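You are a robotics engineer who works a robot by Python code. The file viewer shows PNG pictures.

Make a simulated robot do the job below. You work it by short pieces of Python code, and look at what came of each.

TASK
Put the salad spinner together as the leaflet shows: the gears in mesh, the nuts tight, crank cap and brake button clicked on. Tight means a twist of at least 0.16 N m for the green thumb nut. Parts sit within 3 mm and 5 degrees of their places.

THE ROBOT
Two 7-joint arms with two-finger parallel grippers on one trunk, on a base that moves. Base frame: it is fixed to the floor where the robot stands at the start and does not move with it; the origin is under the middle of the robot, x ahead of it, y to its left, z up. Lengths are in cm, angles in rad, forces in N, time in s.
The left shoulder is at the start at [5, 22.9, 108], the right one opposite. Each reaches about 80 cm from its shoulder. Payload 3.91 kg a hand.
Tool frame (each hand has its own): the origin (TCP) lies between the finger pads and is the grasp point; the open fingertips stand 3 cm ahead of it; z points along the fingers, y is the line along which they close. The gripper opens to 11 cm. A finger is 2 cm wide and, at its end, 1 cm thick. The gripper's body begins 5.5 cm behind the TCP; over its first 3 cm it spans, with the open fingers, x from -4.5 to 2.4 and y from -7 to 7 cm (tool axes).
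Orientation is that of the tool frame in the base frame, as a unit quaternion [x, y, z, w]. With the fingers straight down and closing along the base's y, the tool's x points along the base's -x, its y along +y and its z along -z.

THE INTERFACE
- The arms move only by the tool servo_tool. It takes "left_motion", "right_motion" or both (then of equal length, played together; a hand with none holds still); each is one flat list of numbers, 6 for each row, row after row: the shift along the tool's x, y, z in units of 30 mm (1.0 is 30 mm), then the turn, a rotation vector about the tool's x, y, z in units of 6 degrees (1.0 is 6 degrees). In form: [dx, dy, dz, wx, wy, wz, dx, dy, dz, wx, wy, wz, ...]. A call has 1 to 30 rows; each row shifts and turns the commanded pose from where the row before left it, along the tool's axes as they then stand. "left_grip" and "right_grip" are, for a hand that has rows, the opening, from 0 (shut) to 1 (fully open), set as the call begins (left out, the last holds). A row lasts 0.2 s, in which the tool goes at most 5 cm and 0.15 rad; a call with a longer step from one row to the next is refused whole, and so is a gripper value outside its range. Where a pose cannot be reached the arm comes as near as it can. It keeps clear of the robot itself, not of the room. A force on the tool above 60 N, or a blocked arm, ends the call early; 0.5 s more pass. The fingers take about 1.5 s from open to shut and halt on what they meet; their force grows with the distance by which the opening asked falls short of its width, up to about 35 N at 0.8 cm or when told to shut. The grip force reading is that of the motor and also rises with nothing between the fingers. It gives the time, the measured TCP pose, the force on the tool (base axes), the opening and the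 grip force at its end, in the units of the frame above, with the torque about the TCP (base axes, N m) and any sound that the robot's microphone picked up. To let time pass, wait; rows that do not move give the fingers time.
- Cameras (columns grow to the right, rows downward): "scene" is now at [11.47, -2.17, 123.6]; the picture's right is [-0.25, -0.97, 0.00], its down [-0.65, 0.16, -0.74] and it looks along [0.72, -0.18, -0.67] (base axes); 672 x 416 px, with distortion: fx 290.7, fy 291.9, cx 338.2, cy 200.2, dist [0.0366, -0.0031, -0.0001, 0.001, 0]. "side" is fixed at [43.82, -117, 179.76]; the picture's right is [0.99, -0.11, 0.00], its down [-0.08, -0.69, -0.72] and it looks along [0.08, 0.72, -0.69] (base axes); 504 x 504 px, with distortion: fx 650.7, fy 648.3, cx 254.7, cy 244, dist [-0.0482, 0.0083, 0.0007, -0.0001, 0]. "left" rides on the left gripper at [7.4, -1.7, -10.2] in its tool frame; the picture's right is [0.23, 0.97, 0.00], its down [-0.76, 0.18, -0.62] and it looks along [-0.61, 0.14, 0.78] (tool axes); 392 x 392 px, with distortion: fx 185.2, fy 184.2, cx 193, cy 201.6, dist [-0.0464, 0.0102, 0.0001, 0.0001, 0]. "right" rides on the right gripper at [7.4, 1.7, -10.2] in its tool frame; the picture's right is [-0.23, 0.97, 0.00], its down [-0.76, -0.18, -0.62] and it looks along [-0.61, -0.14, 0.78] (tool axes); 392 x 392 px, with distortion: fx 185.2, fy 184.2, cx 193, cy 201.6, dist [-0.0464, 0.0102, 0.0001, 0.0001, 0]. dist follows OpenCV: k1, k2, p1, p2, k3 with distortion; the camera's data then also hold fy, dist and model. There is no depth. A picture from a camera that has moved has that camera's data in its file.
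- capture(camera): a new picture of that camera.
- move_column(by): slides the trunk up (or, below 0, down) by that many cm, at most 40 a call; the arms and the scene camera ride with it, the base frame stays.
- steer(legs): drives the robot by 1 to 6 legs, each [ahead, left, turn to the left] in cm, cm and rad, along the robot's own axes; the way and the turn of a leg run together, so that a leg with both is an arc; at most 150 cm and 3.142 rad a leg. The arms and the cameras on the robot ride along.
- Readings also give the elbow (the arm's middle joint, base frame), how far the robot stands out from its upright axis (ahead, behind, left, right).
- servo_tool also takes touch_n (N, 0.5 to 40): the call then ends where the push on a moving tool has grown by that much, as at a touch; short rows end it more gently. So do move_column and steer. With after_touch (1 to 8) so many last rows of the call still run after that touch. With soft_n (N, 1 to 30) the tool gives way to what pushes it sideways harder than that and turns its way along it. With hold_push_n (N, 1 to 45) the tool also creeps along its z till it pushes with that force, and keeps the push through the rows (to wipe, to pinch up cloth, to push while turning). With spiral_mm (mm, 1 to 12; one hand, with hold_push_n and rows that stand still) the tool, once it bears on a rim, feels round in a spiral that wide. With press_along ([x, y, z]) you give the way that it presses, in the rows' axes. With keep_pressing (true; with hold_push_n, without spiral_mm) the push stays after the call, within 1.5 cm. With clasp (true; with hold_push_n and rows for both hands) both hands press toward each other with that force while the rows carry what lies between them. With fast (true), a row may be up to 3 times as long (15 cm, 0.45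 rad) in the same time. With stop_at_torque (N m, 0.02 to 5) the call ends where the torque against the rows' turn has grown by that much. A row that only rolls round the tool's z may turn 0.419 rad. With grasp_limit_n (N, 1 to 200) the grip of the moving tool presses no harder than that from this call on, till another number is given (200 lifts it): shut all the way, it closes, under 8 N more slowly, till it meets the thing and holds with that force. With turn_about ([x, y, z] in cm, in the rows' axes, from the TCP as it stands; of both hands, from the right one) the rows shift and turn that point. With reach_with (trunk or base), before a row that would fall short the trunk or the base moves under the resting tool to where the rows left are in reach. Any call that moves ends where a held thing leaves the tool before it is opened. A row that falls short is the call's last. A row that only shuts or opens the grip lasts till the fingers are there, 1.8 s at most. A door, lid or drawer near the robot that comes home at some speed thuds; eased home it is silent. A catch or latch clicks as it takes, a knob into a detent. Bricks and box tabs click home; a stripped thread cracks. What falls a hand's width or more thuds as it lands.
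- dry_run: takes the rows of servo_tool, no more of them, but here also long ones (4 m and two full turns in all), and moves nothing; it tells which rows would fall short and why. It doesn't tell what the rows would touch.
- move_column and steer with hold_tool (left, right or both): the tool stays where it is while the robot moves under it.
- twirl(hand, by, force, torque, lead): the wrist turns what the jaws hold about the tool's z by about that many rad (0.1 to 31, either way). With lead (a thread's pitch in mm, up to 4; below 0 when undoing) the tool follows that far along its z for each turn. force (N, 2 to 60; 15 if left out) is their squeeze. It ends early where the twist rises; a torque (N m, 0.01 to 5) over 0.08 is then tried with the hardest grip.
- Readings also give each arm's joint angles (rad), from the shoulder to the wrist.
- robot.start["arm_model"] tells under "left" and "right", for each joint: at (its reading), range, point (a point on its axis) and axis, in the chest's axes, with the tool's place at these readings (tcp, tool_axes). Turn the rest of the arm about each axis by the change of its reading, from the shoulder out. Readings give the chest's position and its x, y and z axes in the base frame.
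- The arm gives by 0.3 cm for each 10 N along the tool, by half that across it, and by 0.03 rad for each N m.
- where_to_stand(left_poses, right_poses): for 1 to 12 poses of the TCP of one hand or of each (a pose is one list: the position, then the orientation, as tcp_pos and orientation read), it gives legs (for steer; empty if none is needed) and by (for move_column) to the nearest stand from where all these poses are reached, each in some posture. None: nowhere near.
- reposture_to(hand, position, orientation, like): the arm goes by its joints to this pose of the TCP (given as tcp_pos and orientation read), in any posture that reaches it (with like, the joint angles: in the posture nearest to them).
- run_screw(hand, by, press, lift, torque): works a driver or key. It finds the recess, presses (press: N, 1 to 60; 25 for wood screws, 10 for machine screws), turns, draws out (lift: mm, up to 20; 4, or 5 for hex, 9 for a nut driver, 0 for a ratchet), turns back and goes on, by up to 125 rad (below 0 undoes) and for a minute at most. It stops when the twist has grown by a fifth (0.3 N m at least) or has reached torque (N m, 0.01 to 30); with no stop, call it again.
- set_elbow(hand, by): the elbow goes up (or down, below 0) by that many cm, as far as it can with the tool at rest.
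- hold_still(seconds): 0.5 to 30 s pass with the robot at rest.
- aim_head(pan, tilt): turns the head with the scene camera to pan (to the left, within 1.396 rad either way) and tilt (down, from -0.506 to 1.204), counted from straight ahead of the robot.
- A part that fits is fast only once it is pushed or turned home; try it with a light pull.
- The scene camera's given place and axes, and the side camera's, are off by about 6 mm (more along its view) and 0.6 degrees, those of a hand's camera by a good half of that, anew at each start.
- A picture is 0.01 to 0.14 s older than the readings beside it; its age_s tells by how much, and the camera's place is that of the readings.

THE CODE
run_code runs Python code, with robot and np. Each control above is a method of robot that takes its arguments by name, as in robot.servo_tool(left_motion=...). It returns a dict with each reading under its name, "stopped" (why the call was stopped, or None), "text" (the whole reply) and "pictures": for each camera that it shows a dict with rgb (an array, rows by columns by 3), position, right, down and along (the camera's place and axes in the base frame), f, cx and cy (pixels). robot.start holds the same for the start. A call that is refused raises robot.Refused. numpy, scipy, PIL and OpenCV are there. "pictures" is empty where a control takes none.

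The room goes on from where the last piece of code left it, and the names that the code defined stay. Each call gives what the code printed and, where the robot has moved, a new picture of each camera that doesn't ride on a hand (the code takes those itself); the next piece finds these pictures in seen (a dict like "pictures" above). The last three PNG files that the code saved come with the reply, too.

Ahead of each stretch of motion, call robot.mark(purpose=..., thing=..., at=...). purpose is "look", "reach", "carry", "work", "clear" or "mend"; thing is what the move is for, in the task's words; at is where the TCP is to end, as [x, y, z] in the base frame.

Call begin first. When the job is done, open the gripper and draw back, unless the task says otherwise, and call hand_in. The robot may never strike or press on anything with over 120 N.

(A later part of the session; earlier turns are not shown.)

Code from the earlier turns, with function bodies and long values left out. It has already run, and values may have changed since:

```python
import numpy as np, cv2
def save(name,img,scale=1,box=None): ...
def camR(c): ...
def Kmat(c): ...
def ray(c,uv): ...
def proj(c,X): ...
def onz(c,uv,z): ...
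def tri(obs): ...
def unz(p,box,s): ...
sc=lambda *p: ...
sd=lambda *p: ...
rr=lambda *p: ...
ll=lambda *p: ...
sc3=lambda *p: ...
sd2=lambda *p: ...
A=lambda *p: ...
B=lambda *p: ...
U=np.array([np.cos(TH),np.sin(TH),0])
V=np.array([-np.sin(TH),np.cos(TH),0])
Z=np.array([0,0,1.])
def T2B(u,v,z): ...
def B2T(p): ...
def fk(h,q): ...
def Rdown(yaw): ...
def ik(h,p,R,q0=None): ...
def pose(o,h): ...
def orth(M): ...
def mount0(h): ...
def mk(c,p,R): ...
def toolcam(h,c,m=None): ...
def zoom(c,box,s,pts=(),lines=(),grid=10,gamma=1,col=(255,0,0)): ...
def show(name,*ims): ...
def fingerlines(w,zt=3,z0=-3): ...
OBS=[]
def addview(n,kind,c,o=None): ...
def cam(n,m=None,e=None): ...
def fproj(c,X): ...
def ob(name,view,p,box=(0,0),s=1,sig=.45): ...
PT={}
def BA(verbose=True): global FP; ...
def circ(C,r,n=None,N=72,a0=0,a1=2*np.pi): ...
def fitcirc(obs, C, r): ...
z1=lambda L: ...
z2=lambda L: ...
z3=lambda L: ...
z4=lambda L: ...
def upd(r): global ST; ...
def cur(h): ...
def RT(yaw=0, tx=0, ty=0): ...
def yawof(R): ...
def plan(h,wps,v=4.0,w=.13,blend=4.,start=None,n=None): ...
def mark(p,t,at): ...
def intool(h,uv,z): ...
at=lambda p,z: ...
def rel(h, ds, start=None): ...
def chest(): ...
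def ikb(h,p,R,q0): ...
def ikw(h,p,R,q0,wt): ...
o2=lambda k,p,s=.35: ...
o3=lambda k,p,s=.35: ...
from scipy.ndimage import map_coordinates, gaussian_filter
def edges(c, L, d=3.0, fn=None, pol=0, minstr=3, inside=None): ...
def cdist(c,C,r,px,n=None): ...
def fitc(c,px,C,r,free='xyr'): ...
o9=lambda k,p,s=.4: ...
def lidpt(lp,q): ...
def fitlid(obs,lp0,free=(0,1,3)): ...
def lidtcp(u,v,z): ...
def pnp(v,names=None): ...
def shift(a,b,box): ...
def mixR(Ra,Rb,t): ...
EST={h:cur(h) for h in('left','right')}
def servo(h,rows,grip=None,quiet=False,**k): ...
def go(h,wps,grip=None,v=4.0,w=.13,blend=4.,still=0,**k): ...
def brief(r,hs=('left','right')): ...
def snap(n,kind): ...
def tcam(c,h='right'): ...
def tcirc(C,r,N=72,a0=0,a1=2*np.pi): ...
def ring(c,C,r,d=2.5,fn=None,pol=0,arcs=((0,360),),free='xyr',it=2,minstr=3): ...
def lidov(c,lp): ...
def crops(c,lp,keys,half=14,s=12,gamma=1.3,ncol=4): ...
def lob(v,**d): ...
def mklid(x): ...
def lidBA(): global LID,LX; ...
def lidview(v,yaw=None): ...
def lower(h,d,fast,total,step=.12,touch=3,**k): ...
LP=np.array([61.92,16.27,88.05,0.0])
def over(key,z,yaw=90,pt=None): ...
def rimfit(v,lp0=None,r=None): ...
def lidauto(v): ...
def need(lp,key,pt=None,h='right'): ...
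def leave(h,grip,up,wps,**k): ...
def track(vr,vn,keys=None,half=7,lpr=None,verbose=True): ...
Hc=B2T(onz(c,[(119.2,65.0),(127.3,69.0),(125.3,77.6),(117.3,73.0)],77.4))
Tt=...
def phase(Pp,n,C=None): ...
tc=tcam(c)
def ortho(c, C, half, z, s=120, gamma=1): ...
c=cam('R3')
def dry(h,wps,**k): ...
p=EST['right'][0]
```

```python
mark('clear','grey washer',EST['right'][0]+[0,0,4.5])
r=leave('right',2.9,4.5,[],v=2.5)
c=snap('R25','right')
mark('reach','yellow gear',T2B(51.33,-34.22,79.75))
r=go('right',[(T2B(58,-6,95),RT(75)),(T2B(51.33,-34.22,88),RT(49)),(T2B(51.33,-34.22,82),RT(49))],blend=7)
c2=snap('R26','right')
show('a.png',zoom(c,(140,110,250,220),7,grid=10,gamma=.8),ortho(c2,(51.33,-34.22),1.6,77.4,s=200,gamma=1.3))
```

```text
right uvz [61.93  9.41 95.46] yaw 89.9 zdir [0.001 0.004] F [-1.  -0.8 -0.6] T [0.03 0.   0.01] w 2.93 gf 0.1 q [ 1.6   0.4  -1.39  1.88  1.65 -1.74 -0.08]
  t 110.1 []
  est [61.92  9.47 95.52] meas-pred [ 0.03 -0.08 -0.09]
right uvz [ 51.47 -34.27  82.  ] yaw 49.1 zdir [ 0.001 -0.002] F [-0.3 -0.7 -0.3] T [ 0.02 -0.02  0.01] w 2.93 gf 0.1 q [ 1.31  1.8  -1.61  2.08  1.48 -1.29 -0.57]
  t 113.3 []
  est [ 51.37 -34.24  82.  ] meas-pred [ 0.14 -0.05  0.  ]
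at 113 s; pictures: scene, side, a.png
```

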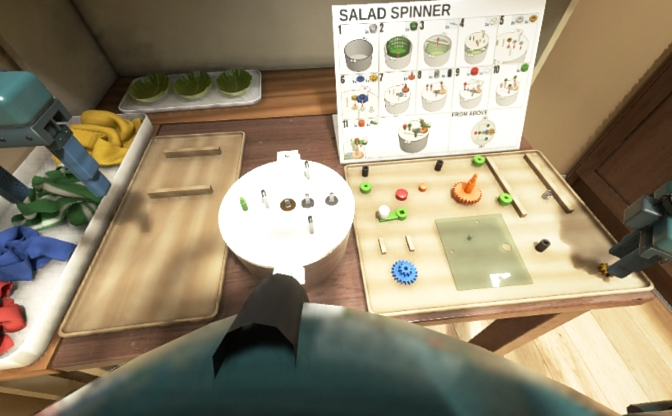

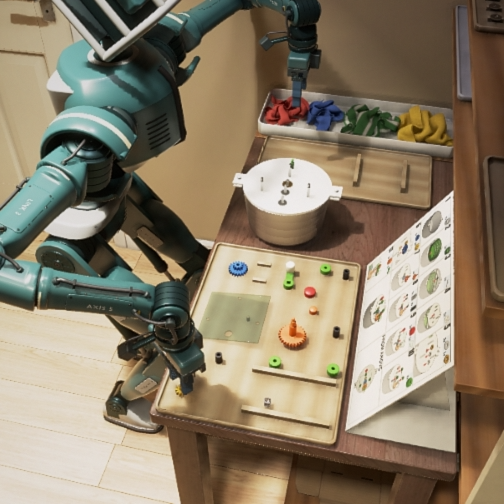

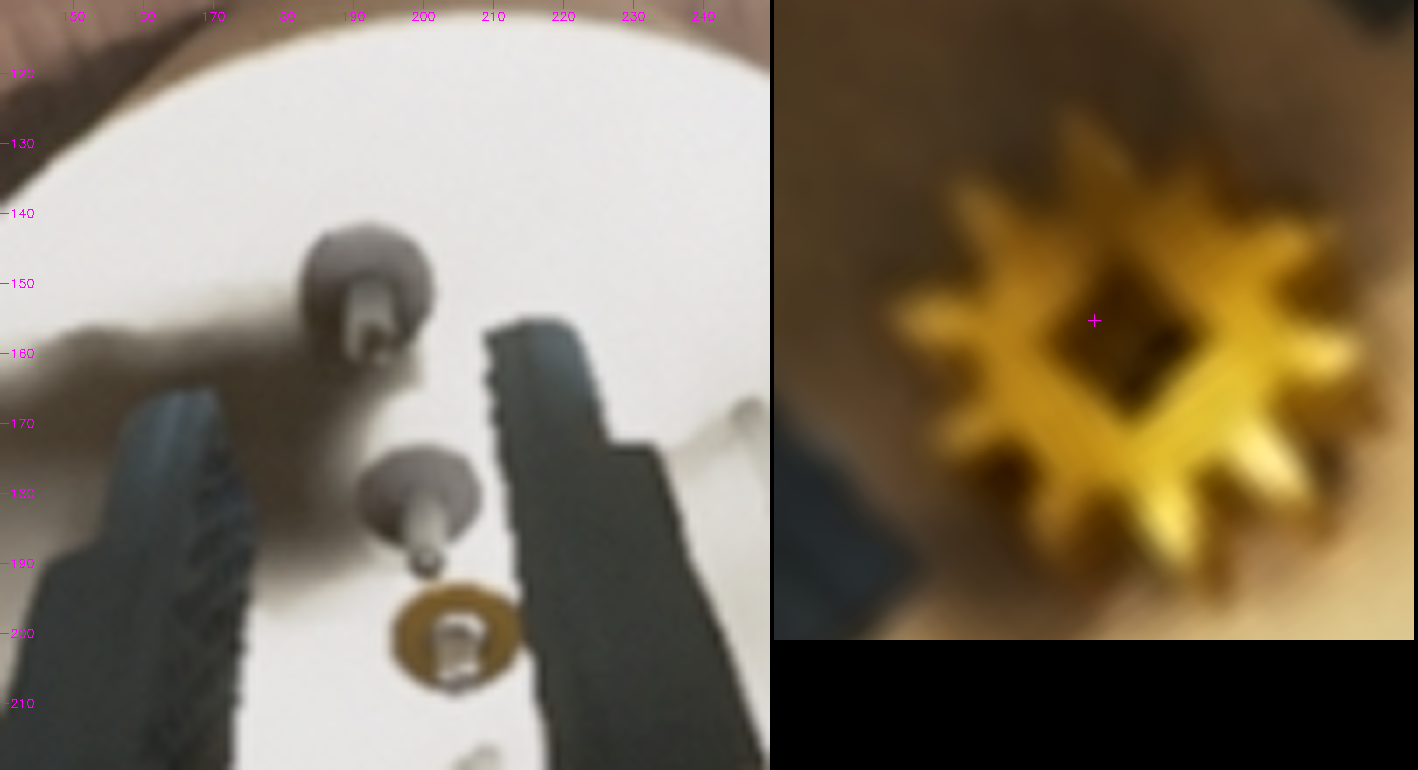

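```python
c2=cam('R26')
uv=fproj(c2,T2B(51.33-.09,-34.22-.175,77.4));print(uv)
for vs in (['R3'],['R2','R3','S1','D0','R1']):
    o_=[(c2,uv)]+[(cam(v),u_) for k,v,u_,s in OBS if k=='yellow' and v in vs];X,e=tri(o_);print(B2T(X),e)
show('a.png',zoom(c2,(170,138,215,180),18,grid=5,gamma=.8),zoom(cam('S1'),(594,258,624,282),22,grid=5,gamma=1.5))
show('b.png',zoom(c2,(0,0,392,250),3,grid=20,pts=fproj(c2,[PT[k] for k in('sp3','w2','plN','plC1','plbig')])))
```

```text
[191.196 160.446]
[ 51.332 -34.322  77.161] [[0.1, -0.0], [-0.0, 0.1]]
[ 51.335 -34.286  77.265] [[0.4, 0.8], [-0.3, -0.1], [-0.7, 0.1], [-0.4, -0.0], [-0.4, 0.5], [0.0, 0.1]]
at 113 s; pictures: a.png, b.png
```

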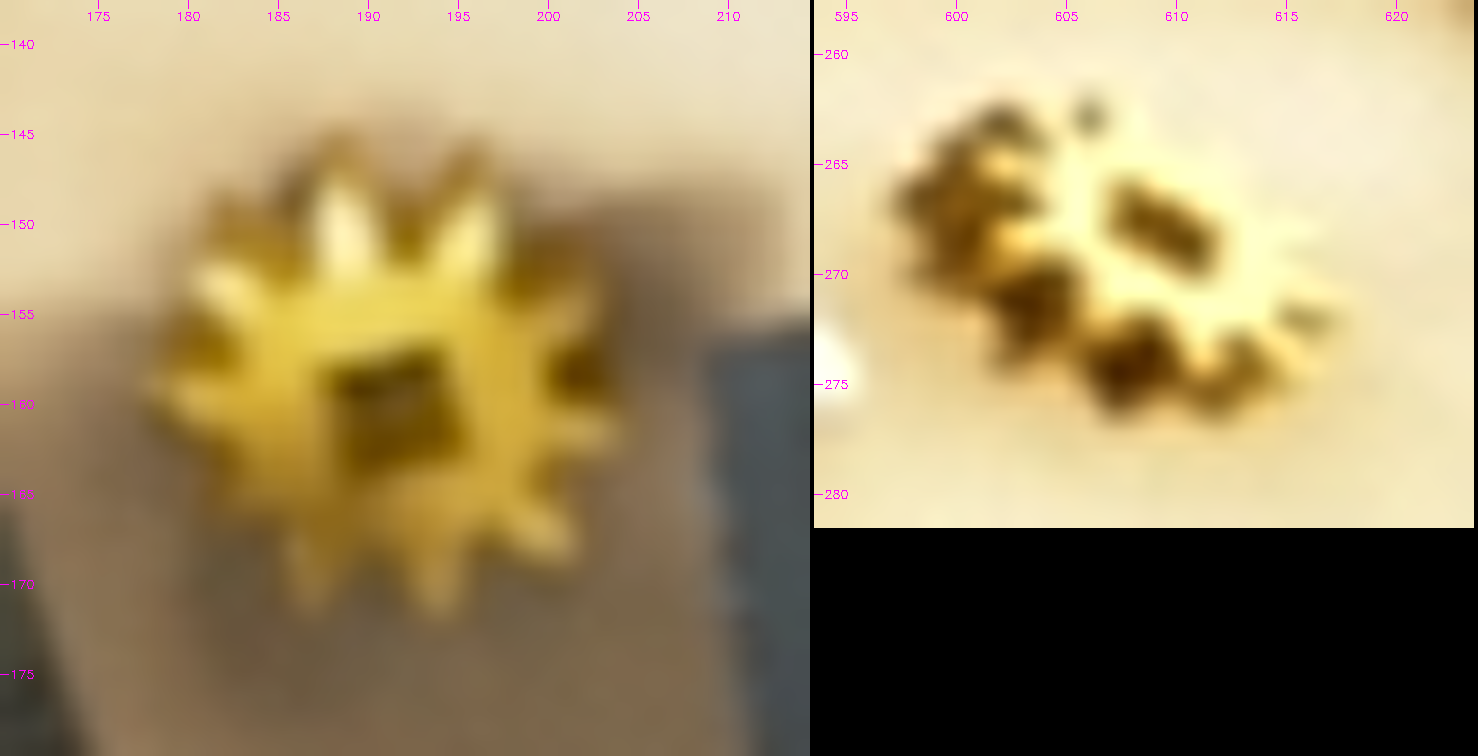

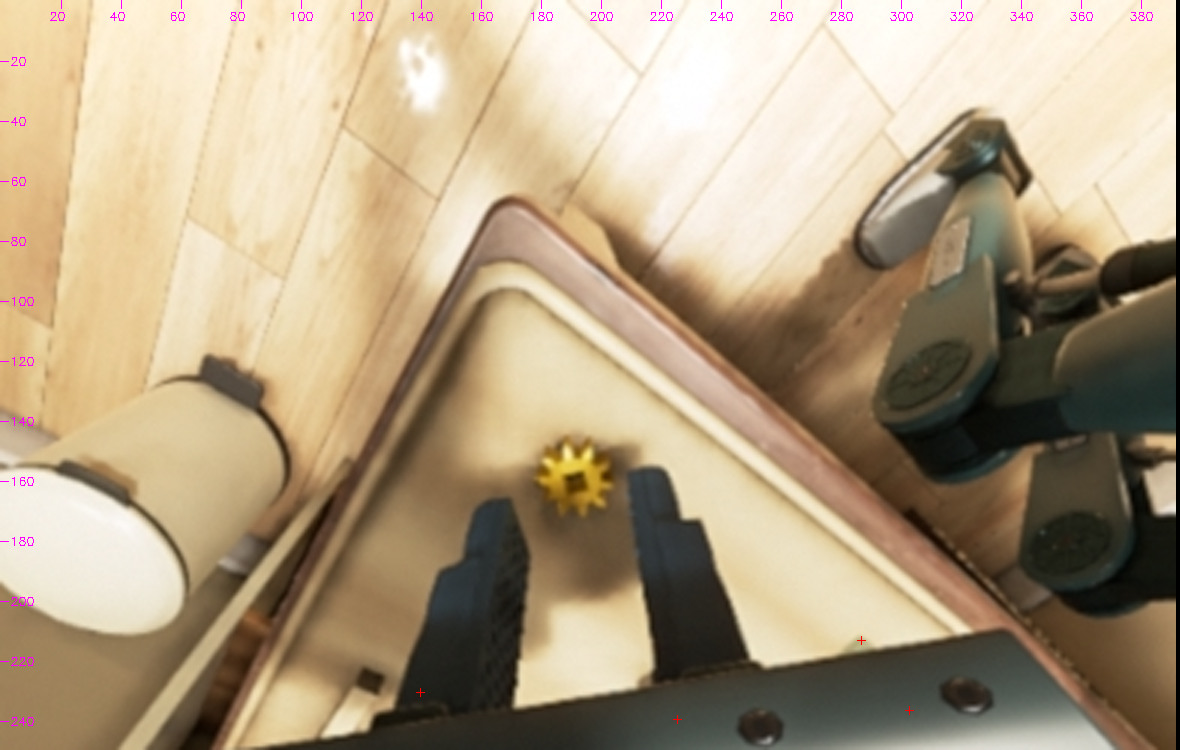

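```python
t=onz(cam('R26'),(191.2,160.4),77.2);print(B2T(t))
r=go('right',[(at(t,79.7),RT(49))],v=.9)
r=servo('right',np.zeros((1,6)),grip=0,grasp_limit_n=15)
c=snap('R27','right');tc=tcam(c)
def orthot(tc,C,half,z,s=200,gamma=1,lines=()):
    # tool view from behind the fingers: up = -x (away from the camera), left = +y
    n=int(2*half*s);j,i=np.meshgrid(np.arange(n),np.arange(n));x=C[0]-half+(i+.5)/s;y=C[1]+half-(j+.5)/s
    q=fproj(tc,np.stack([x,y,0*x+z],-1)).astype(np.float32);im=cv2.remap(tc['rgb'],q[...,0],q[...,1],cv2.INTER_CUBIC)
    if gamma!=1: im=(255*(im/255.)**gamma).astype(np.uint8)
    im=np.ascontiguousarray(im);cv2.drawMarker(im,(n//2,n//2),(255,0,255),cv2.MARKER_CROSS,12,1)
    for L in lines: cv2.polylines(im,[np.round(16*np.c_[(C[1]+half-L[:,1])*s-.5,(L[:,0]-C[0]+half)*s-.5]).astype(np.int32)],False,(255,0,0),1,cv2.LINE_AA,4)
    return im
show('a.png',zoom(c,(165,150,220,200),14,grid=5,gamma=.7),orthot(tc,(0,0),1.6,2.5,gamma=.7))
```

```text
[ 51.317 -34.339  77.2  ]
right uvz [ 51.45 -34.27  79.72] yaw 49.1 zdir [ 0.001 -0.002] F [-0.3  0.5  0.6] T [ 0.03 -0.02  0.02] w 2.93 gf 0.0 q [ 1.28  1.78 -1.65  2.05  1.45 -1.22 -0.56]
  t 114.3 []
  est [ 51.36 -34.32  79.71] meas-pred [0.13 0.07 0.02]
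right uvz [ 51.45 -34.27  79.71] yaw 49.1 zdir [ 0.001 -0.002] F [-0.4 -0.1 -0.1] T [-0.03 -0.   -0.01] w 2.16 gf 13.1 q [ 1.28  1.78 -1.65  2.05  1.45 -1.22 -0.56]
  t 115.5 []
  est [ 51.36 -34.32  79.71] meas-pred [0.09 0.05 0.  ]
at 116 s; pictures: scene, side, a.png
```

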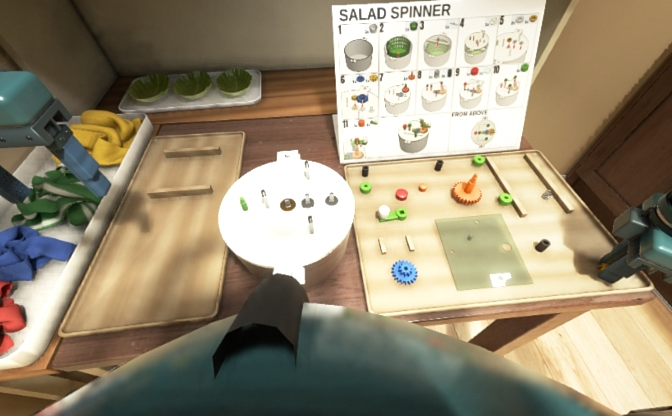

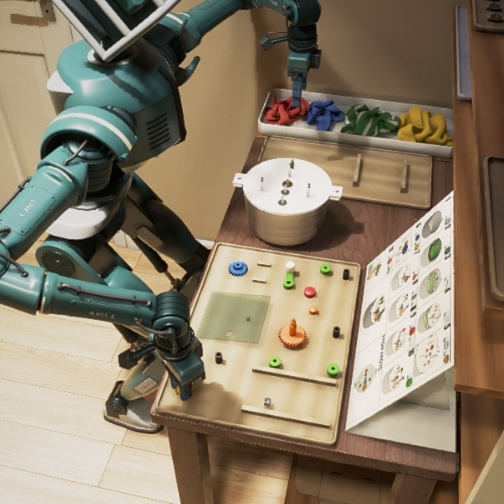

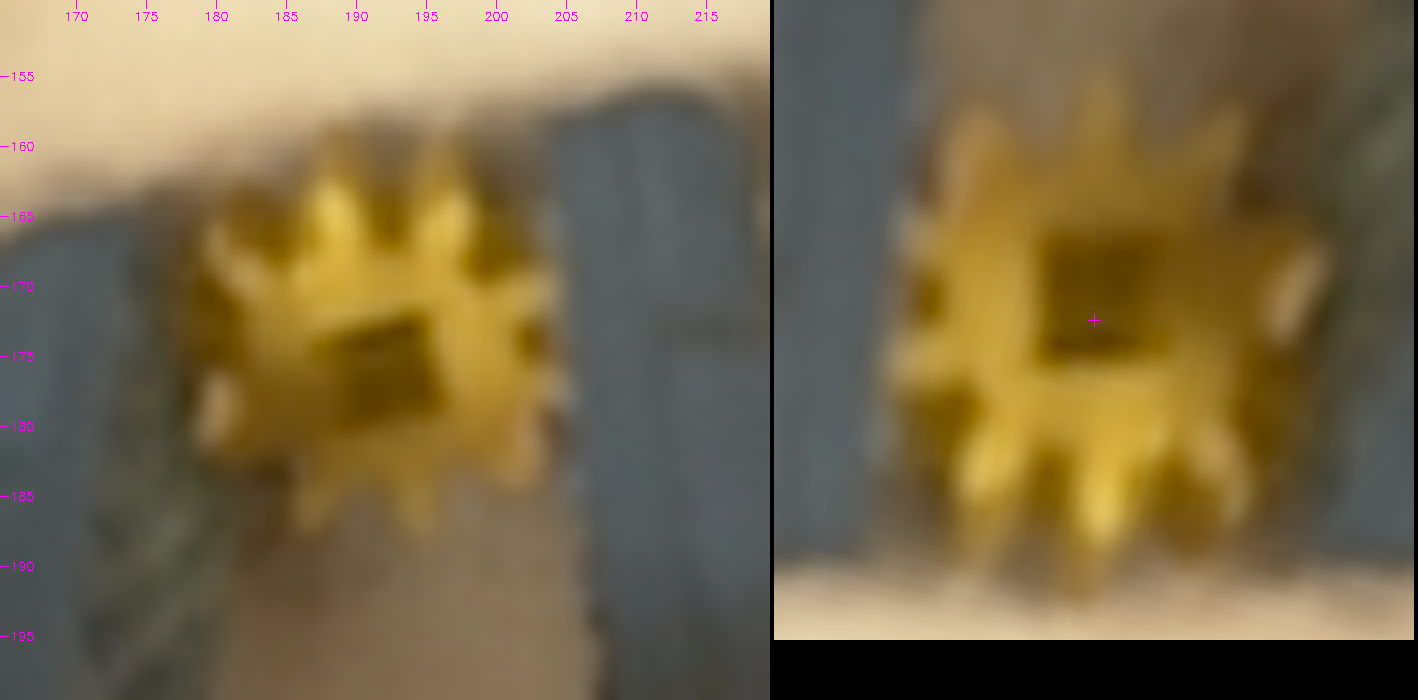

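```python
part_t=np.array([-.115,-.04,2.5])
mark('carry','yellow gear',over('hole',91.4)[0])
p=EST['right'][0]
wp=[(p+[0,0,9],RT(49)),(T2B(60,-5,96.5),RT(80)),over('hole',96.5,89.5),over('hole',95.2,89.5)]
r=go('right',wp,blend=5)
c=snap('R28','right')
show('a.png',crops(c,LP,['pinO','pinB','postN','postF','lugN','lugF'],half=16,s=12,ncol=3))
show('b.png',zoom(c,(170,135,215,195),14,grid=5,gamma=.7),ortho(c,(61.92,16.27),1.6,89.3,s=200,gamma=.7))
```

```text
right uvz [61.81 16.3  95.17] yaw 89.5 zdir [ 0.004 -0.005] F [-0.3 -0.2  1. ] T [-0.02 -0.02  0.  ] w 2.16 gf 13.0 q [ 1.6   0.18 -1.41  1.72  1.61 -1.74 -0.02]
  t 119.3 []
  est [61.86 16.2  95.19] meas-pred [-0.07  0.14 -0.03]
at 119 s; pictures: scene, side, a.png, b.png
```

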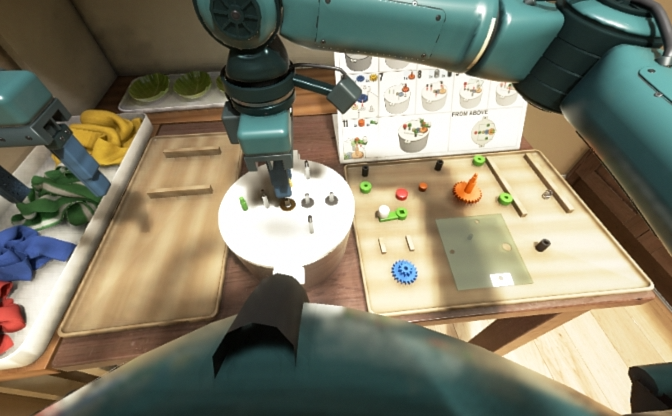

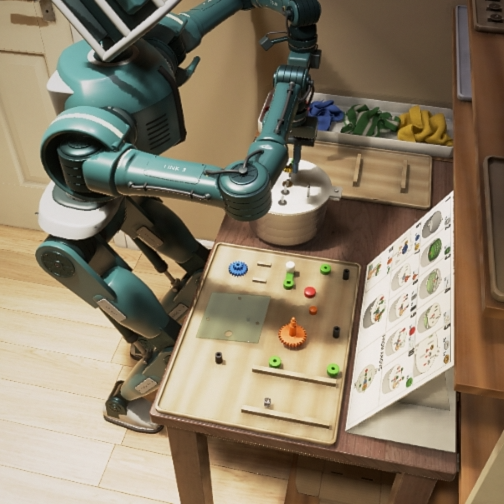

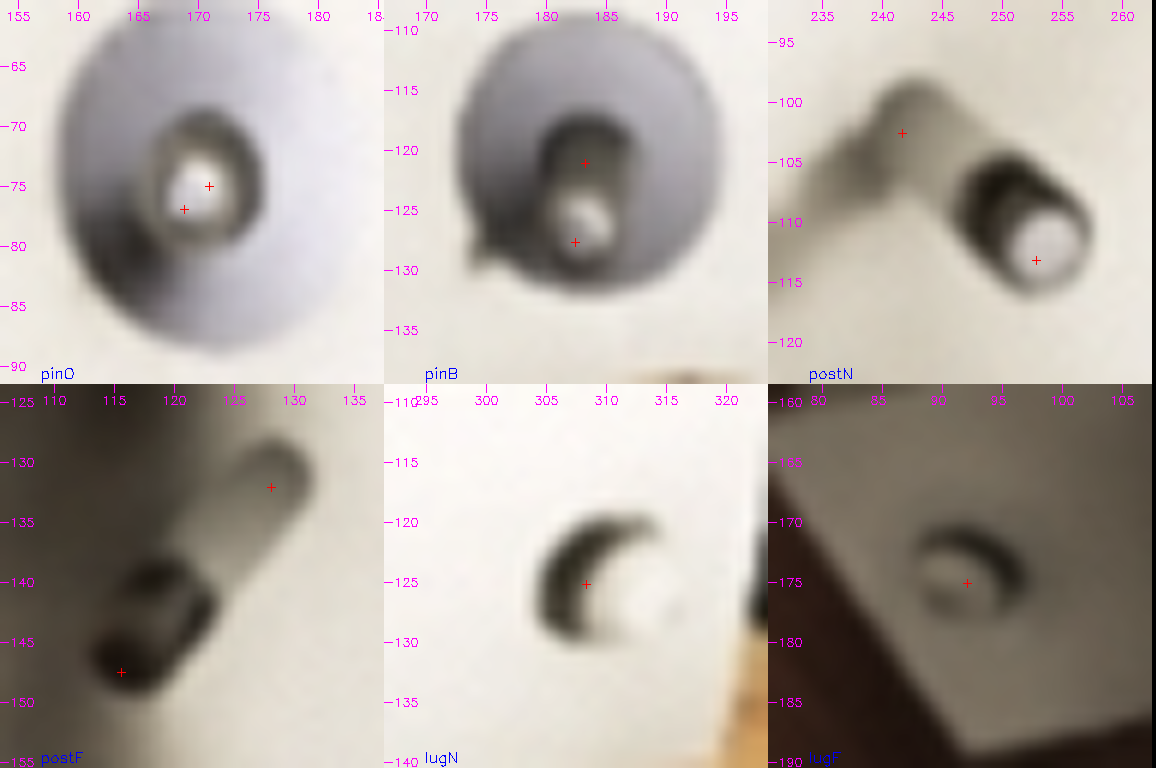

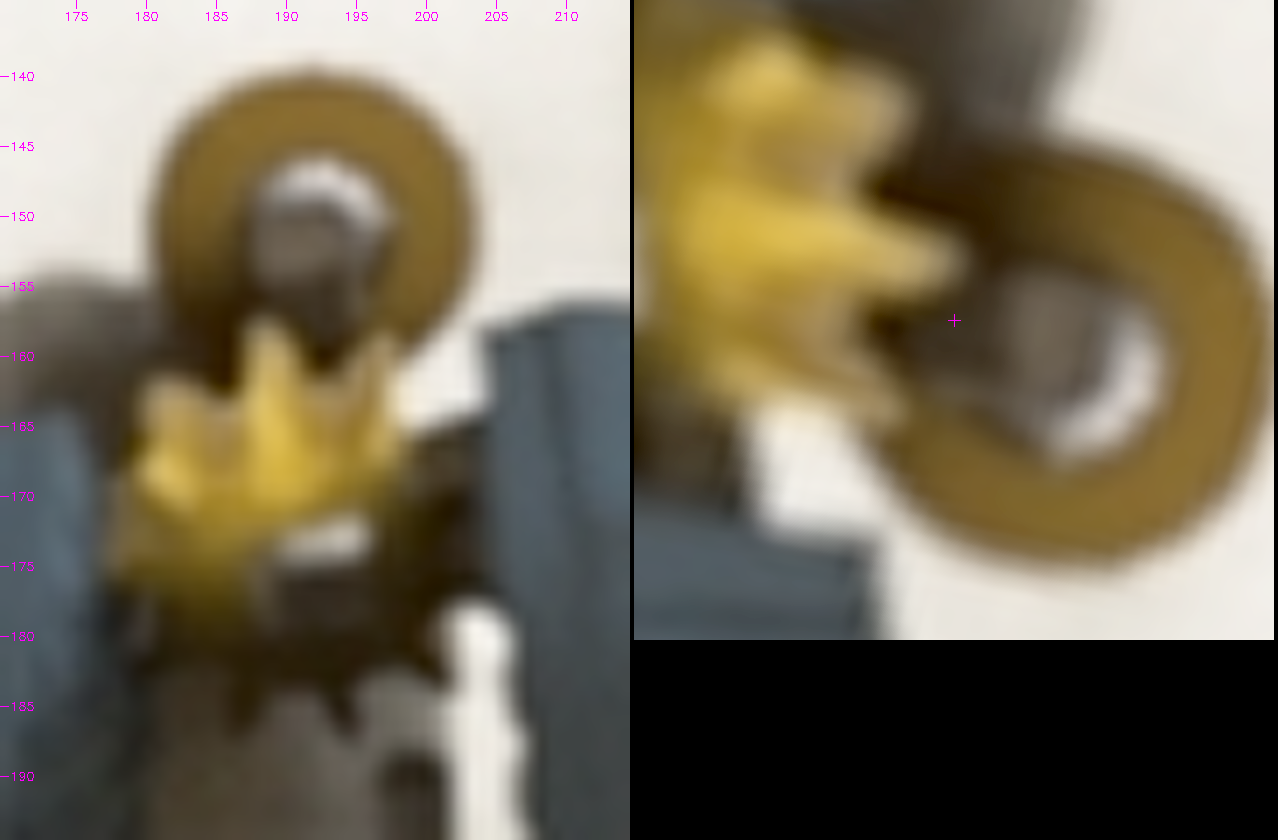

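```python
t=track('R12','R28',['postN','postNtip','postF','postFtip','lugN','lugF','pinOtip','pinBtip'],half=5,verbose=False);print(t);lob('R28',**t)
lp=lidview('R28');c=cam('R28')
Cf,rf,e,px=ring(c,lidpt(lp,(0,0,.2)),1.22,d=2,arcs=((150,390),),fn=lambda im:im[...,2],pol=1);print('flange',B2T(Cf),rf,e)
d=need(lp,'hole');d[:2]=(d[:2]+(B2T(Cf)-B2T(EST['right'][0]+EST['right'][1]@part_t))[:2])/2;print(d)
r=lower('right',d,2.5,4.1,step=.1,touch=3)
c=snap('R29','right')
show('b.png',zoom(c,(165,150,220,200),14,grid=5,gamma=.6))
```

```text
{'postN': array([242.519, 101.556]), 'postNtip': array([253.503, 111.827]), 'postF': array([128.511, 131.959]), 'lugN': array([309.675, 124.709])}
R28 lid [61.852 16.22  88.097  0.231] err 0.23
flange [61.839 16.148 88.297] 1.1596923366665408 0.07864826766871308
part [61.9  16.31 92.69] need [-0.05  -0.089 -4.594]
[-0.056 -0.125 -4.594]
right uvz [61.75 16.12 92.31] yaw 89.5 zdir [ 0.004 -0.005] F [0. 0. 1.] T [0.03 0.02 0.01] w 2.16 gf 13.0 q [ 1.55  0.19 -1.46  1.74  1.57 -1.69 -0.01]
  t 122.4 ["stopped in row 13 (right hand): the force on the tool changed by as much as was asked; the commanded pose now lies on the row's line, as far along as the tool got"]
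  est [61.75 16.12 92.31] meas-pred [-0.05  0.05  1.22]
  went down 2.88
at 122 s; pictures: scene, side, b.png
```

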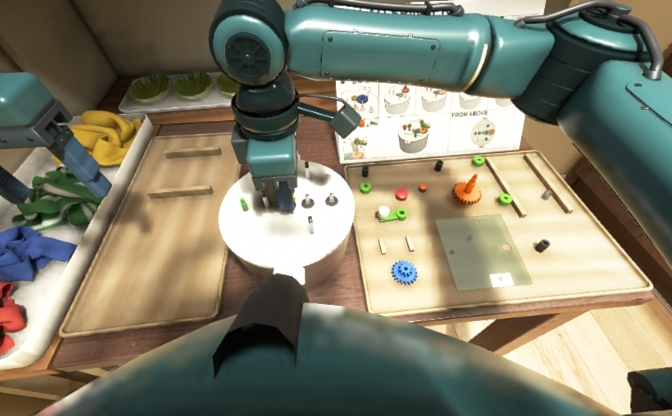

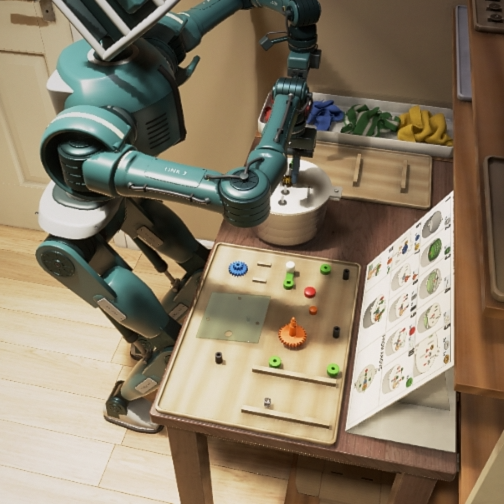

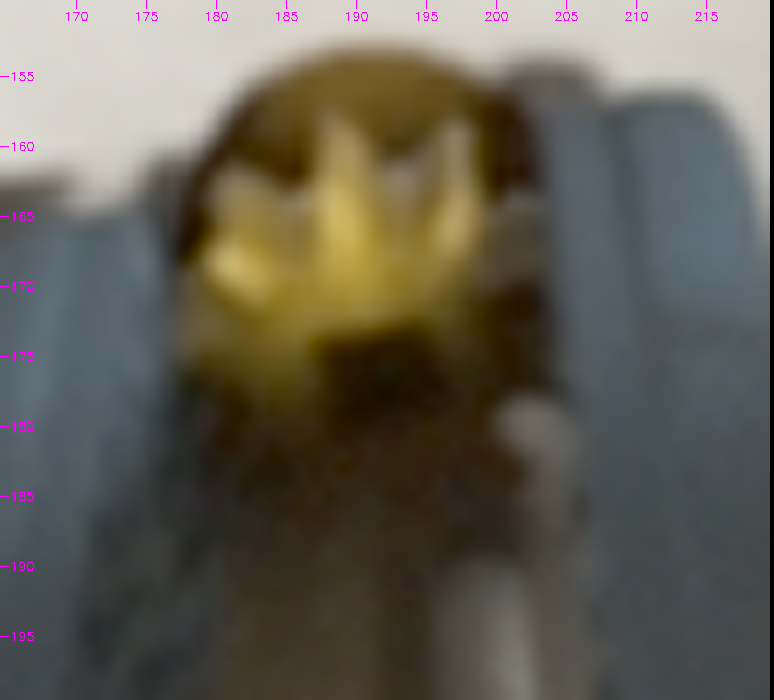

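```python
c=cam('R29')
t=track('R12','R29',['postN','postNtip','postF','postFtip','lugN','lugF','pinOtip','pinBtip'],half=5,verbose=False);print(t)
show('a.png',crops(c,LP,['pinO','pinB','postN','postF','lugN','lugF'],half=17,s=12,ncol=3))
print(rimfit('R29',r=9.963),rimfit('R28',r=9.963))
```

```text
{'postN': array([249.593, 110.686]), 'postNtip': array([264.953, 125.453]), 'postF': array([118.856, 143.551]), 'postFtip': array([102.015, 164.674]), 'lugN': array([326.174, 136.485]), 'lugF': array([ 80.309, 189.683])}
(array([61.828, 16.252, 87.942]), np.float64(9.963), np.float64(0.10360841876343761), 67) (array([61.836, 16.273, 88.066]), np.float64(9.963), np.float64(0.10105800051917023), 81)
at 122 s; pictures: a.png
```

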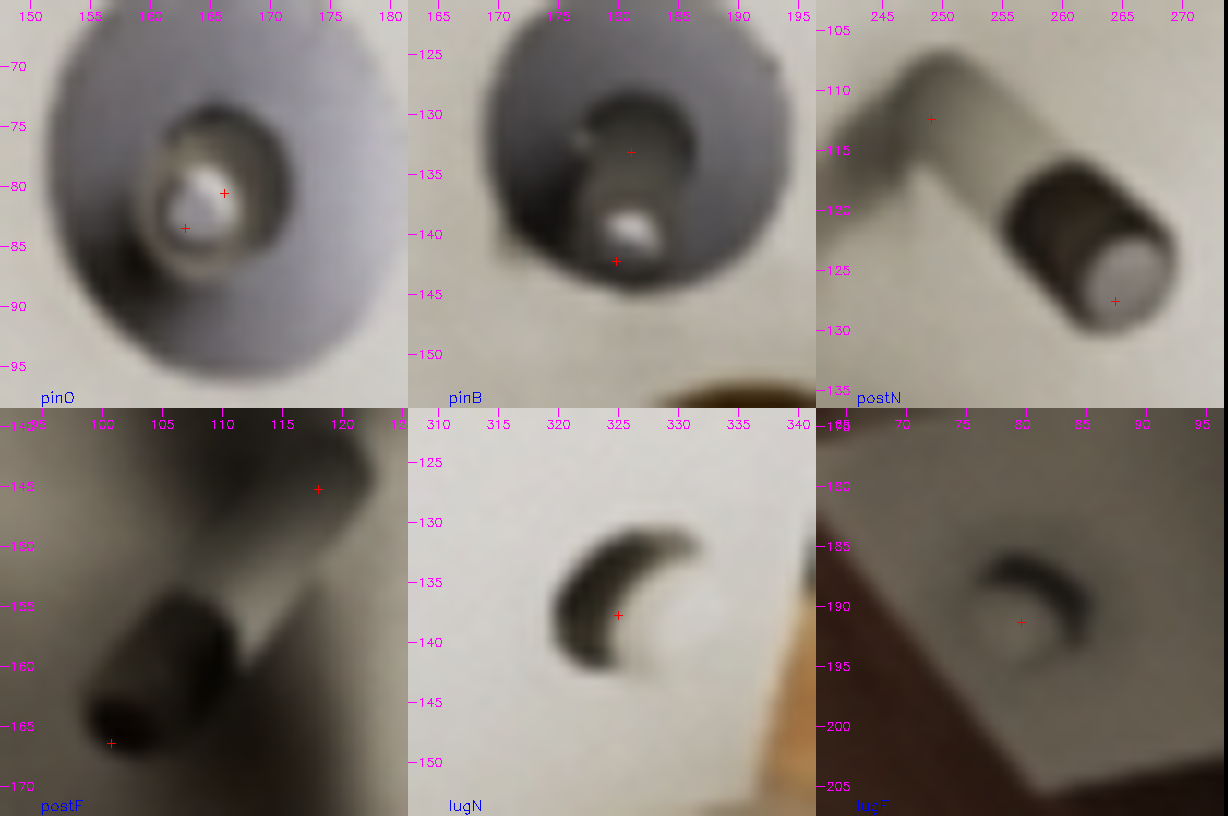

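```python
lob('R29',**t);lob('R29',pinOtip=(164.2,81.6),pinBtip=(180.8,140.6))
lp=lidview('R29');d=need(lp,'hole')
Cf,rf,e,px=ring(c,lidpt(lp,(0,0,.2)),1.16,d=2,arcs=((215,325),),fn=lambda im:im[...,2],pol=1,free='xy');print('flange',B2T(Cf),rf,e)
# spindle against flange in the earlier clear views
for v,uv in (('R25',None),('R19',None),('R14',None)):
    cc=cam(v);Cf,rf,e,px=ring(cc,lidpt(LP,(0,0,.2)),1.18,d=3,fn=lambda im:im[...,2],pol=1);print(v,B2T(Cf),rf,e);globals()['F'+v]=B2T(Cf)
show('a.png',*[ortho(cam(v),globals()['F'+v],1.3,z,s=150,gamma=.8) for v,z in(('R25',88.25),('R25',89.3),('R19',88.25),('R19',89.3))])
```

```text
R29 lid [61.841 16.197 87.946 -0.028] err 0.17
part [61.8  16.22 89.81] need [ 0.038 -0.026 -1.863]
flange [61.82  16.134 88.146] 1.16 0.061193975396691434
R25 [61.92  16.185 88.25 ] 1.1530955728149892 0.23902884587267287
R19 [61.824 16.103 88.25 ] 1.1763250813764166 0.20633785376268782
R14 [61.834 16.297 88.25 ] 1.16852620509929 0.15038528954396285
at 122 s; pictures: a.png
```

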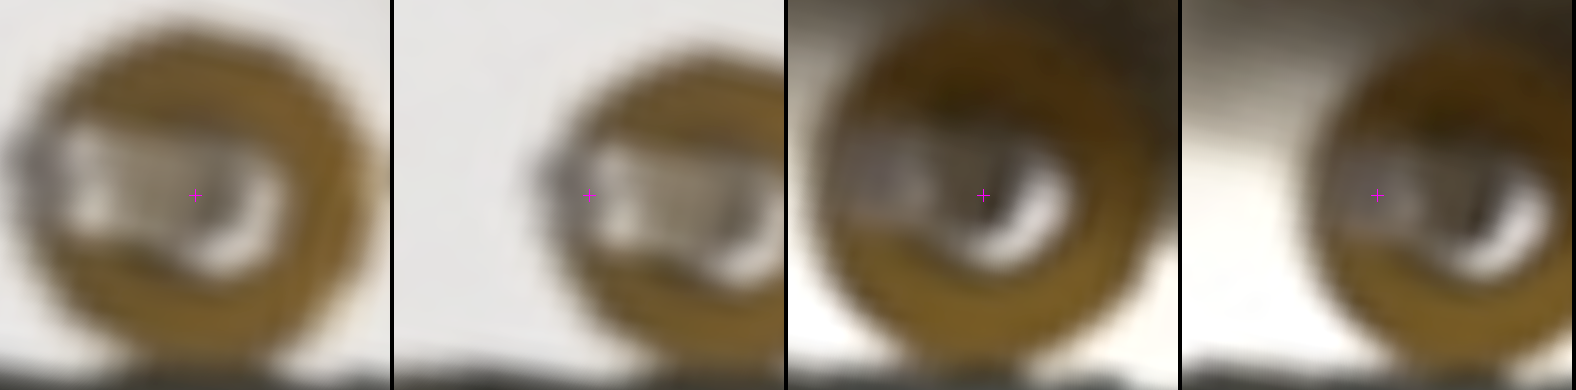

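```python
r=servo('right',rel('right',[(.07,-.01,0)]),quiet=True)
r=servo('right',np.zeros((8,6)),hold_push_n=5,spiral_mm=1.5)
c=snap('R30','right')
show('b.png',zoom(c,(165,150,220,200),14,grid=5,gamma=.6))
```

```text
right uvz [61.91 15.97 91.38] yaw 88.9 zdir [0.003 0.   ] F [-0.5  2.6  4.6] T [ 0.02  0.06 -0.05] w 2.16 gf 12.7 q [ 1.51  0.2  -1.44  1.74  1.53 -1.69 -0.01]
  t 140.8 ['the right tool went since the first touch: [0.03, -0.06, -0.06]']
  est [61.91 15.97 91.38] meas-pred [ 0.07 -0.14 -0.95]
at 141 s; pictures: scene, side, b.png
```

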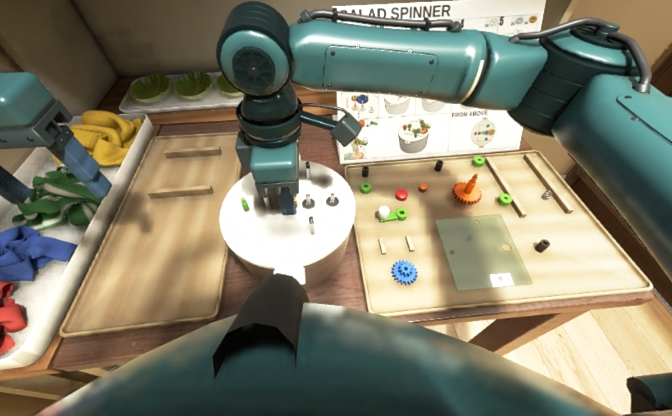

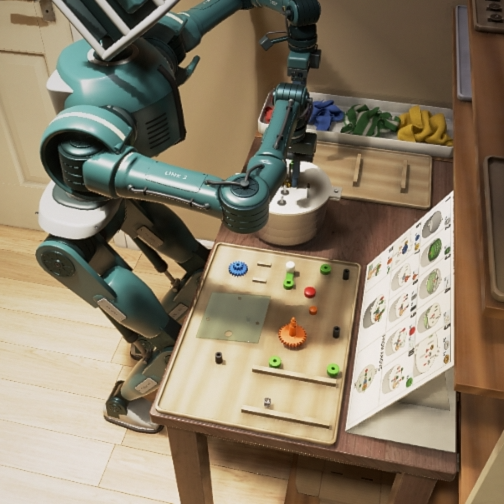

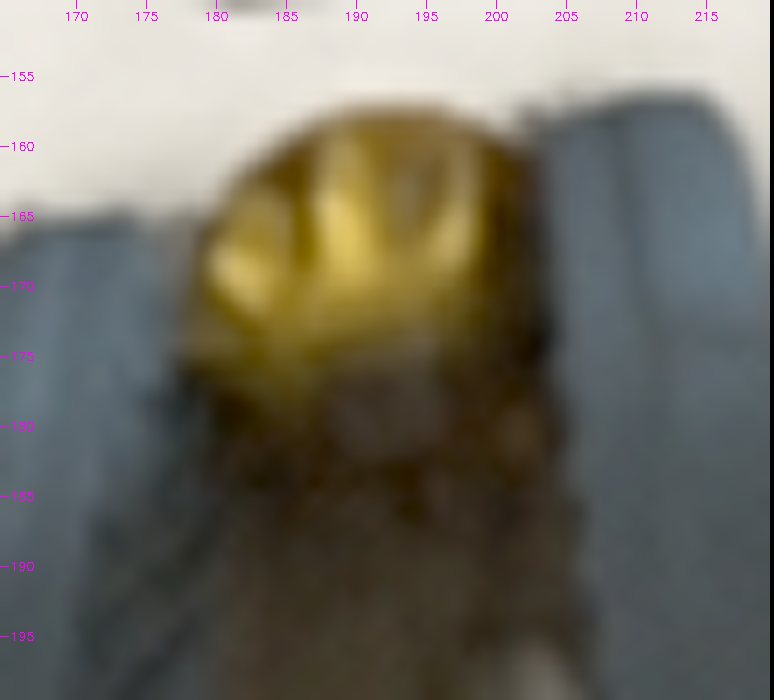

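```python
mark('clear','yellow gear',EST['right'][0]+[0,0,4.5])
r=leave('right',2.9,4.5,[],v=2.5)
c=snap('R31','right');S14=snap('S14','scene');D6=snap('D6','side')
print(rimfit('R31',r=9.963),shift(cam('D5'),D6,(250,218,300,238)),shift(cam('D5'),D6,(228,170,248,190)),shift(cam('D5'),D6,(380,90,450,135)))
show('a.png',zoom(c,(140,90,250,200),7,grid=10,gamma=.8),ortho(c,(61.88,16.22),1.6,88.88,s=200,gamma=.9),zoom(S14,(272,188,302,216),12,grid=5))
cD=cam('D0')
for p_ in ((500,125),(500,178),(478,178),(312,125),(335,147),(412,140),(472,140)):
    d_=ray(cD,unz(p_,(0,0),2.5));print(p_,(cD['position']+d_*(0.1-cD['position'][1])/d_[1]-[41.75,.1,110.12]).round(1))
```

```text
right uvz [62.01 15.79 95.64] yaw 89.2 zdir [0.003 0.   ] F [-0.4  0.1 -0.7] T [0.02 0.02 0.01] w 2.94 gf 0.0 q [ 1.57  0.19 -1.38  1.72  1.6  -1.76 -0.02]
  t 142.5 []
  est [61.94 15.92 95.81] meas-pred [ 0.1  -0.19 -0.24]
Traceback (most recent call last):
  File "code83", line 5, in <module>
    print(rimfit('R31',r=9.963),shift(cam('D5'),D6,(250,218,300,238)),shift(cam('D5'),D6,(228,170,248,190)),shift(cam('D5'),D6,(380,90,450,135)))
                                                                      ~~~~~^^^^^^^^^^^^^^^^^^^^^^^^^^^^^^^^
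  File "code45", line 7, in shift
    W=np.eye(2,3,dtype=np.float32);_,W=cv2.findTransformECC(g(a),g(b),W,cv2.MOTION_TRANSLATION,(3,100,1e-6),None,1);return W[:,2]
                                       ~~~~~~~~~~~~~~~~~~~~^^^^^^^^^^^^^^^^^^^^^^^^^^^^^^^^^^^^^^^^^^^^^^^^^^^^^^^^
cv2.error: OpenCV(4.12.0) /io/opencv/modules/video/src/ecc.cpp:589: error: (-7:Iterations do not converge) The algorithm stopped before its convergence. The correlation is going to be minimized. Images may be uncorrelated or non-overlapped in function 'findTransformECC'
at 143 s; pictures: scene, side
```

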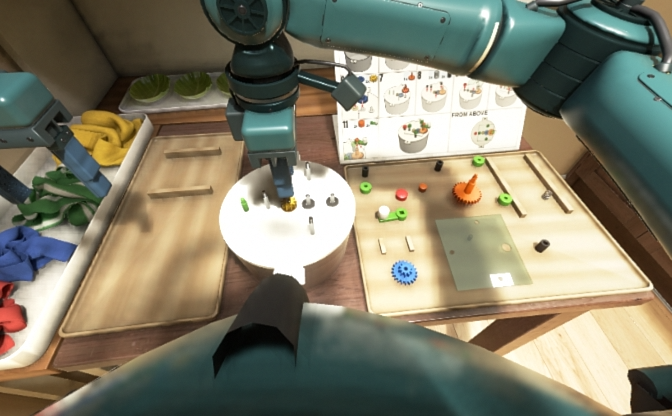

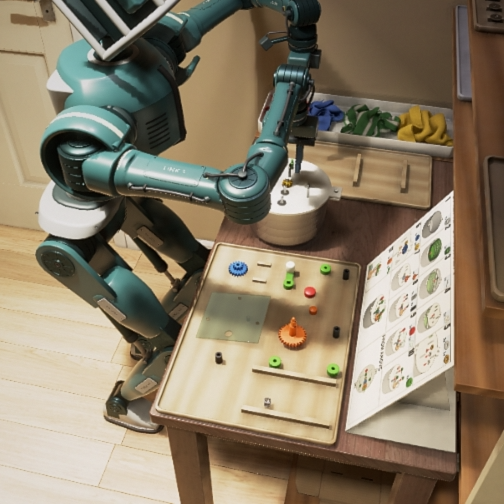

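```python
c=cam('R31')
print(rimfit('R31',r=9.963))
t=track('R12','R31',['postN','postNtip','postF','postFtip','lugN','lugF'],half=6);lob('R31',**t);lp=lidview('R31')
show('a.png',zoom(c,(140,90,250,200),7,grid=10,gamma=.8),ortho(c,lp[:2],1.6,lp[2]+.83,s=200,gamma=.9),zoom(S14,(272,188,302,216),12,grid=5))
cD=cam('D0')
for p_ in ((500,125),(500,178),(478,178),(312,125),(335,147),(412,140),(472,140)):
    d_=ray(cD,unz(p_,(0,0),2.5));print(p_,(cD['position']+d_*(0.1-cD['position'][1])/d_[1]-[41.75,.1,110.12]).round(1))
```

```text
(array([61.706, 16.199, 88.246]), np.float64(9.963), np.float64(0.09446450423788715), 80)
  postN [244.4 102.8] [ 3.4 -0.8] ncc 0.99
  postNtip [255.5 113.4] [ 4.2 -0.5] ncc 0.99
  postF [133.8 132.9] [ 2.2 -0. ] ncc 0.85
  postFtip [121. 145.] [ 0.5 -2.8] ncc 0.72
  lugN [309.3 125.5] [3.  0.4] ncc 0.98
  lugF [ 96.8 173.6] [-0.1 -0.8] ncc 0.92
R31 lid [61.725 16.163 88.261 -0.629] err 0.11
(500, 125) [ 4.4 -0.   9.5]
(500, 178) [ 4.2 -0.   4.9]
(478, 178) [ 2.4 -0.   5. ]
(312, 125) [-10.   -0.   10.4]
(335, 147) [-8.5  0.   8.4]
(412, 140) [-2.5 -0.   8.7]
(472, 140) [ 2.2 -0.   8.4]
at 143 s; pictures: a.png
```

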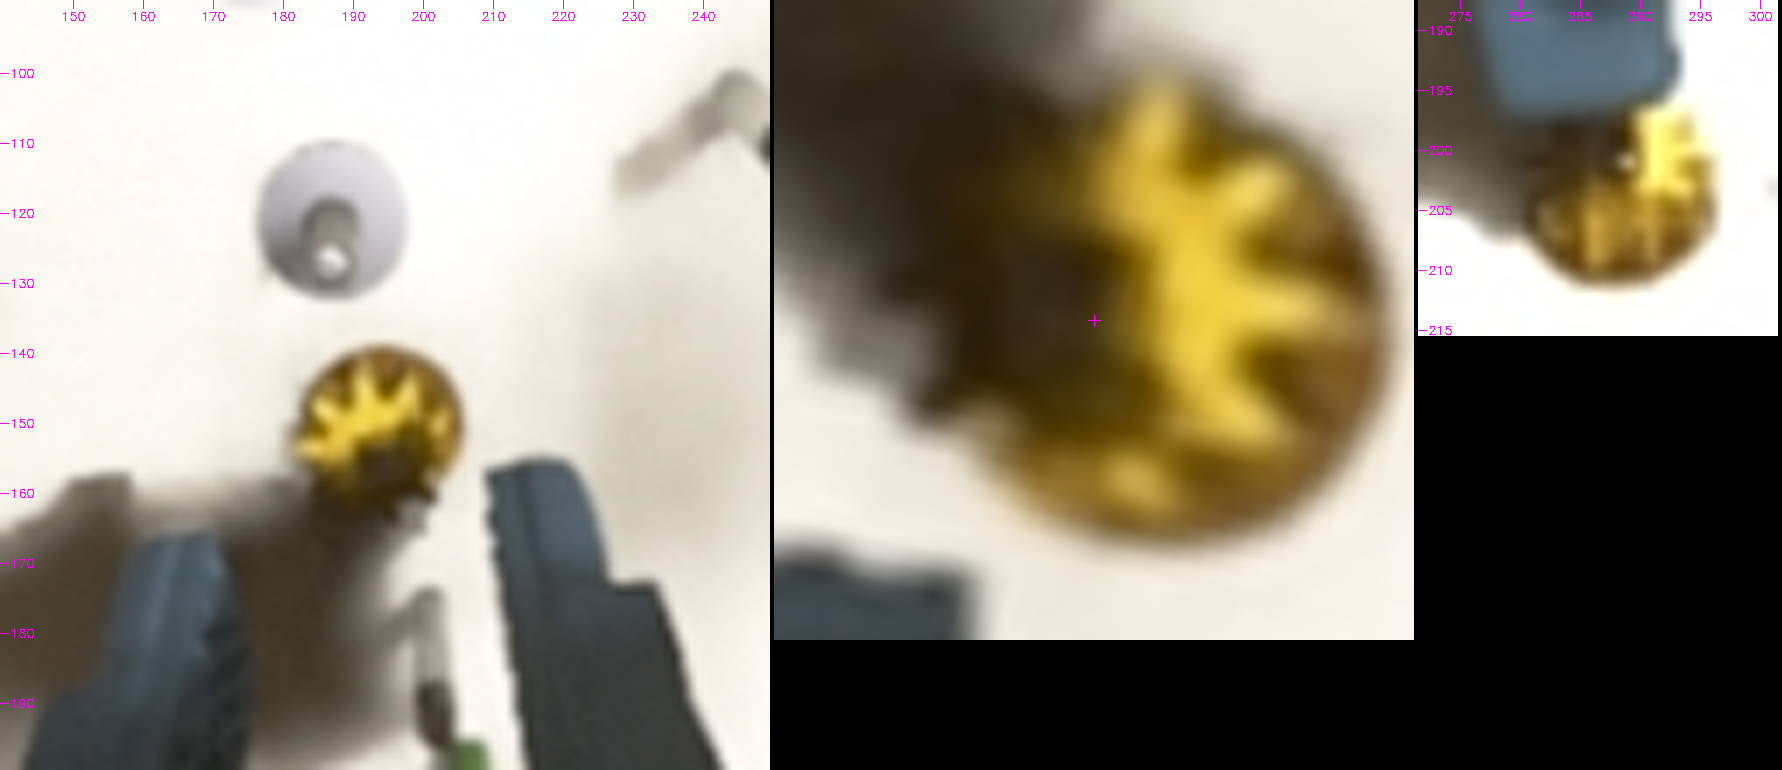

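```python
print(B2T(PT['blue']))
Cb=B2T(PT['blue'])
ims=[ortho(cam(v),Cb,2.6,z,s=75,gamma=1.3) for z in (77.2,78.25) for v in('S1','L1','L14','L10')]
show('a.png',np.vstack([np.hstack(ims[:4]),np.hstack(ims[4:])]))
def gearphase(c,C,z,r0,r1,n,fn,arcs=((0,360),)):
    a=np.concatenate([np.radians(np.arange(x,y,.5)) for x,y in arcs]);rr=np.linspace(r0,r1,5)
    X=T2B(C[0],C[1],z)+rr[:,None,None]*(np.cos(a)[None,:,None]*U+np.sin(a)[None,:,None]*V);q=fproj(c,X)
    g=map_coordinates(fn(c['rgb'].astype(float)),[q[...,1],q[...,0]],order=3,mode='nearest').mean(0);g=g-g.mean()
    s=(g*np.exp(1j*n*a)).mean();return round(np.degrees(np.angle(s))/n,1),round(abs(s),2)
bl=lambda im:im[...,2]-im[...,0]
for v in('S1','L1','L14'):
    print(v,[(n,gearphase(cam(v),Cb,77.2,1.85,2.1,n,bl)) for n in(20,21,22,23,24)],[(n,gearphase(cam(v),Cb,78.25,.8,1.05,n,lambda im:im[...,2])) for n in(9,10,11,12)])
```

```text
[54.436 -1.531 78.209]
S1 [(20, (np.float64(-7.9), np.float64(2.21))), (21, (np.float64(-4.7), np.float64(0.18))), (22, (np.float64(5.8), np.float64(0.73))), (23, (np.float64(-4.7), np.float64(0.34))), (24, (np.float64(3.1), np.float64(0.13)))] [(9, (np.float64(4.7), np.float64(5.25))), (10, (np.float64(-17.8), np.float64(10.81))), (11, (np.float64(-3.2), np.float64(3.52))), (12, (np.float64(12.5), np.float64(0.17)))]
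L1 [(20, (np.float64(-8.8), np.float64(1.35))), (21, (np.float64(-6.9), np.float64(1.17))), (22, (np.float64(2.8), np.float64(0.37))), (23, (np.float64(4.9), np.float64(0.21))), (24, (np.float64(3.2), np.float64(0.29)))] [(9, (np.float64(12.1), np.float64(12.07))), (10, (np.float64(-17.4), np.float64(12.48))), (11, (np.float64(-10.2), np.float64(3.01))), (12, (np.float64(11.4), np.float64(1.29)))]
L14 [(20, (np.float64(-8.1), np.float64(9.15))), (21, (np.float64(-7.6), np.float64(4.92))), (22, (np.float64(3.4), np.float64(3.13))), (23, (np.float64(3.6), np.float64(0.49))), (24, (np.float64(4.4), np.float64(0.24)))] [(9, (np.float64(8.6), np.float64(12.11))), (10, (np.float64(17.0), np.float64(20.28))), (11, (np.float64(-10.1), np.float64(10.49))), (12, (np.float64(0.2), np.float64(0.75)))]
at 143 s; pictures: a.png
```

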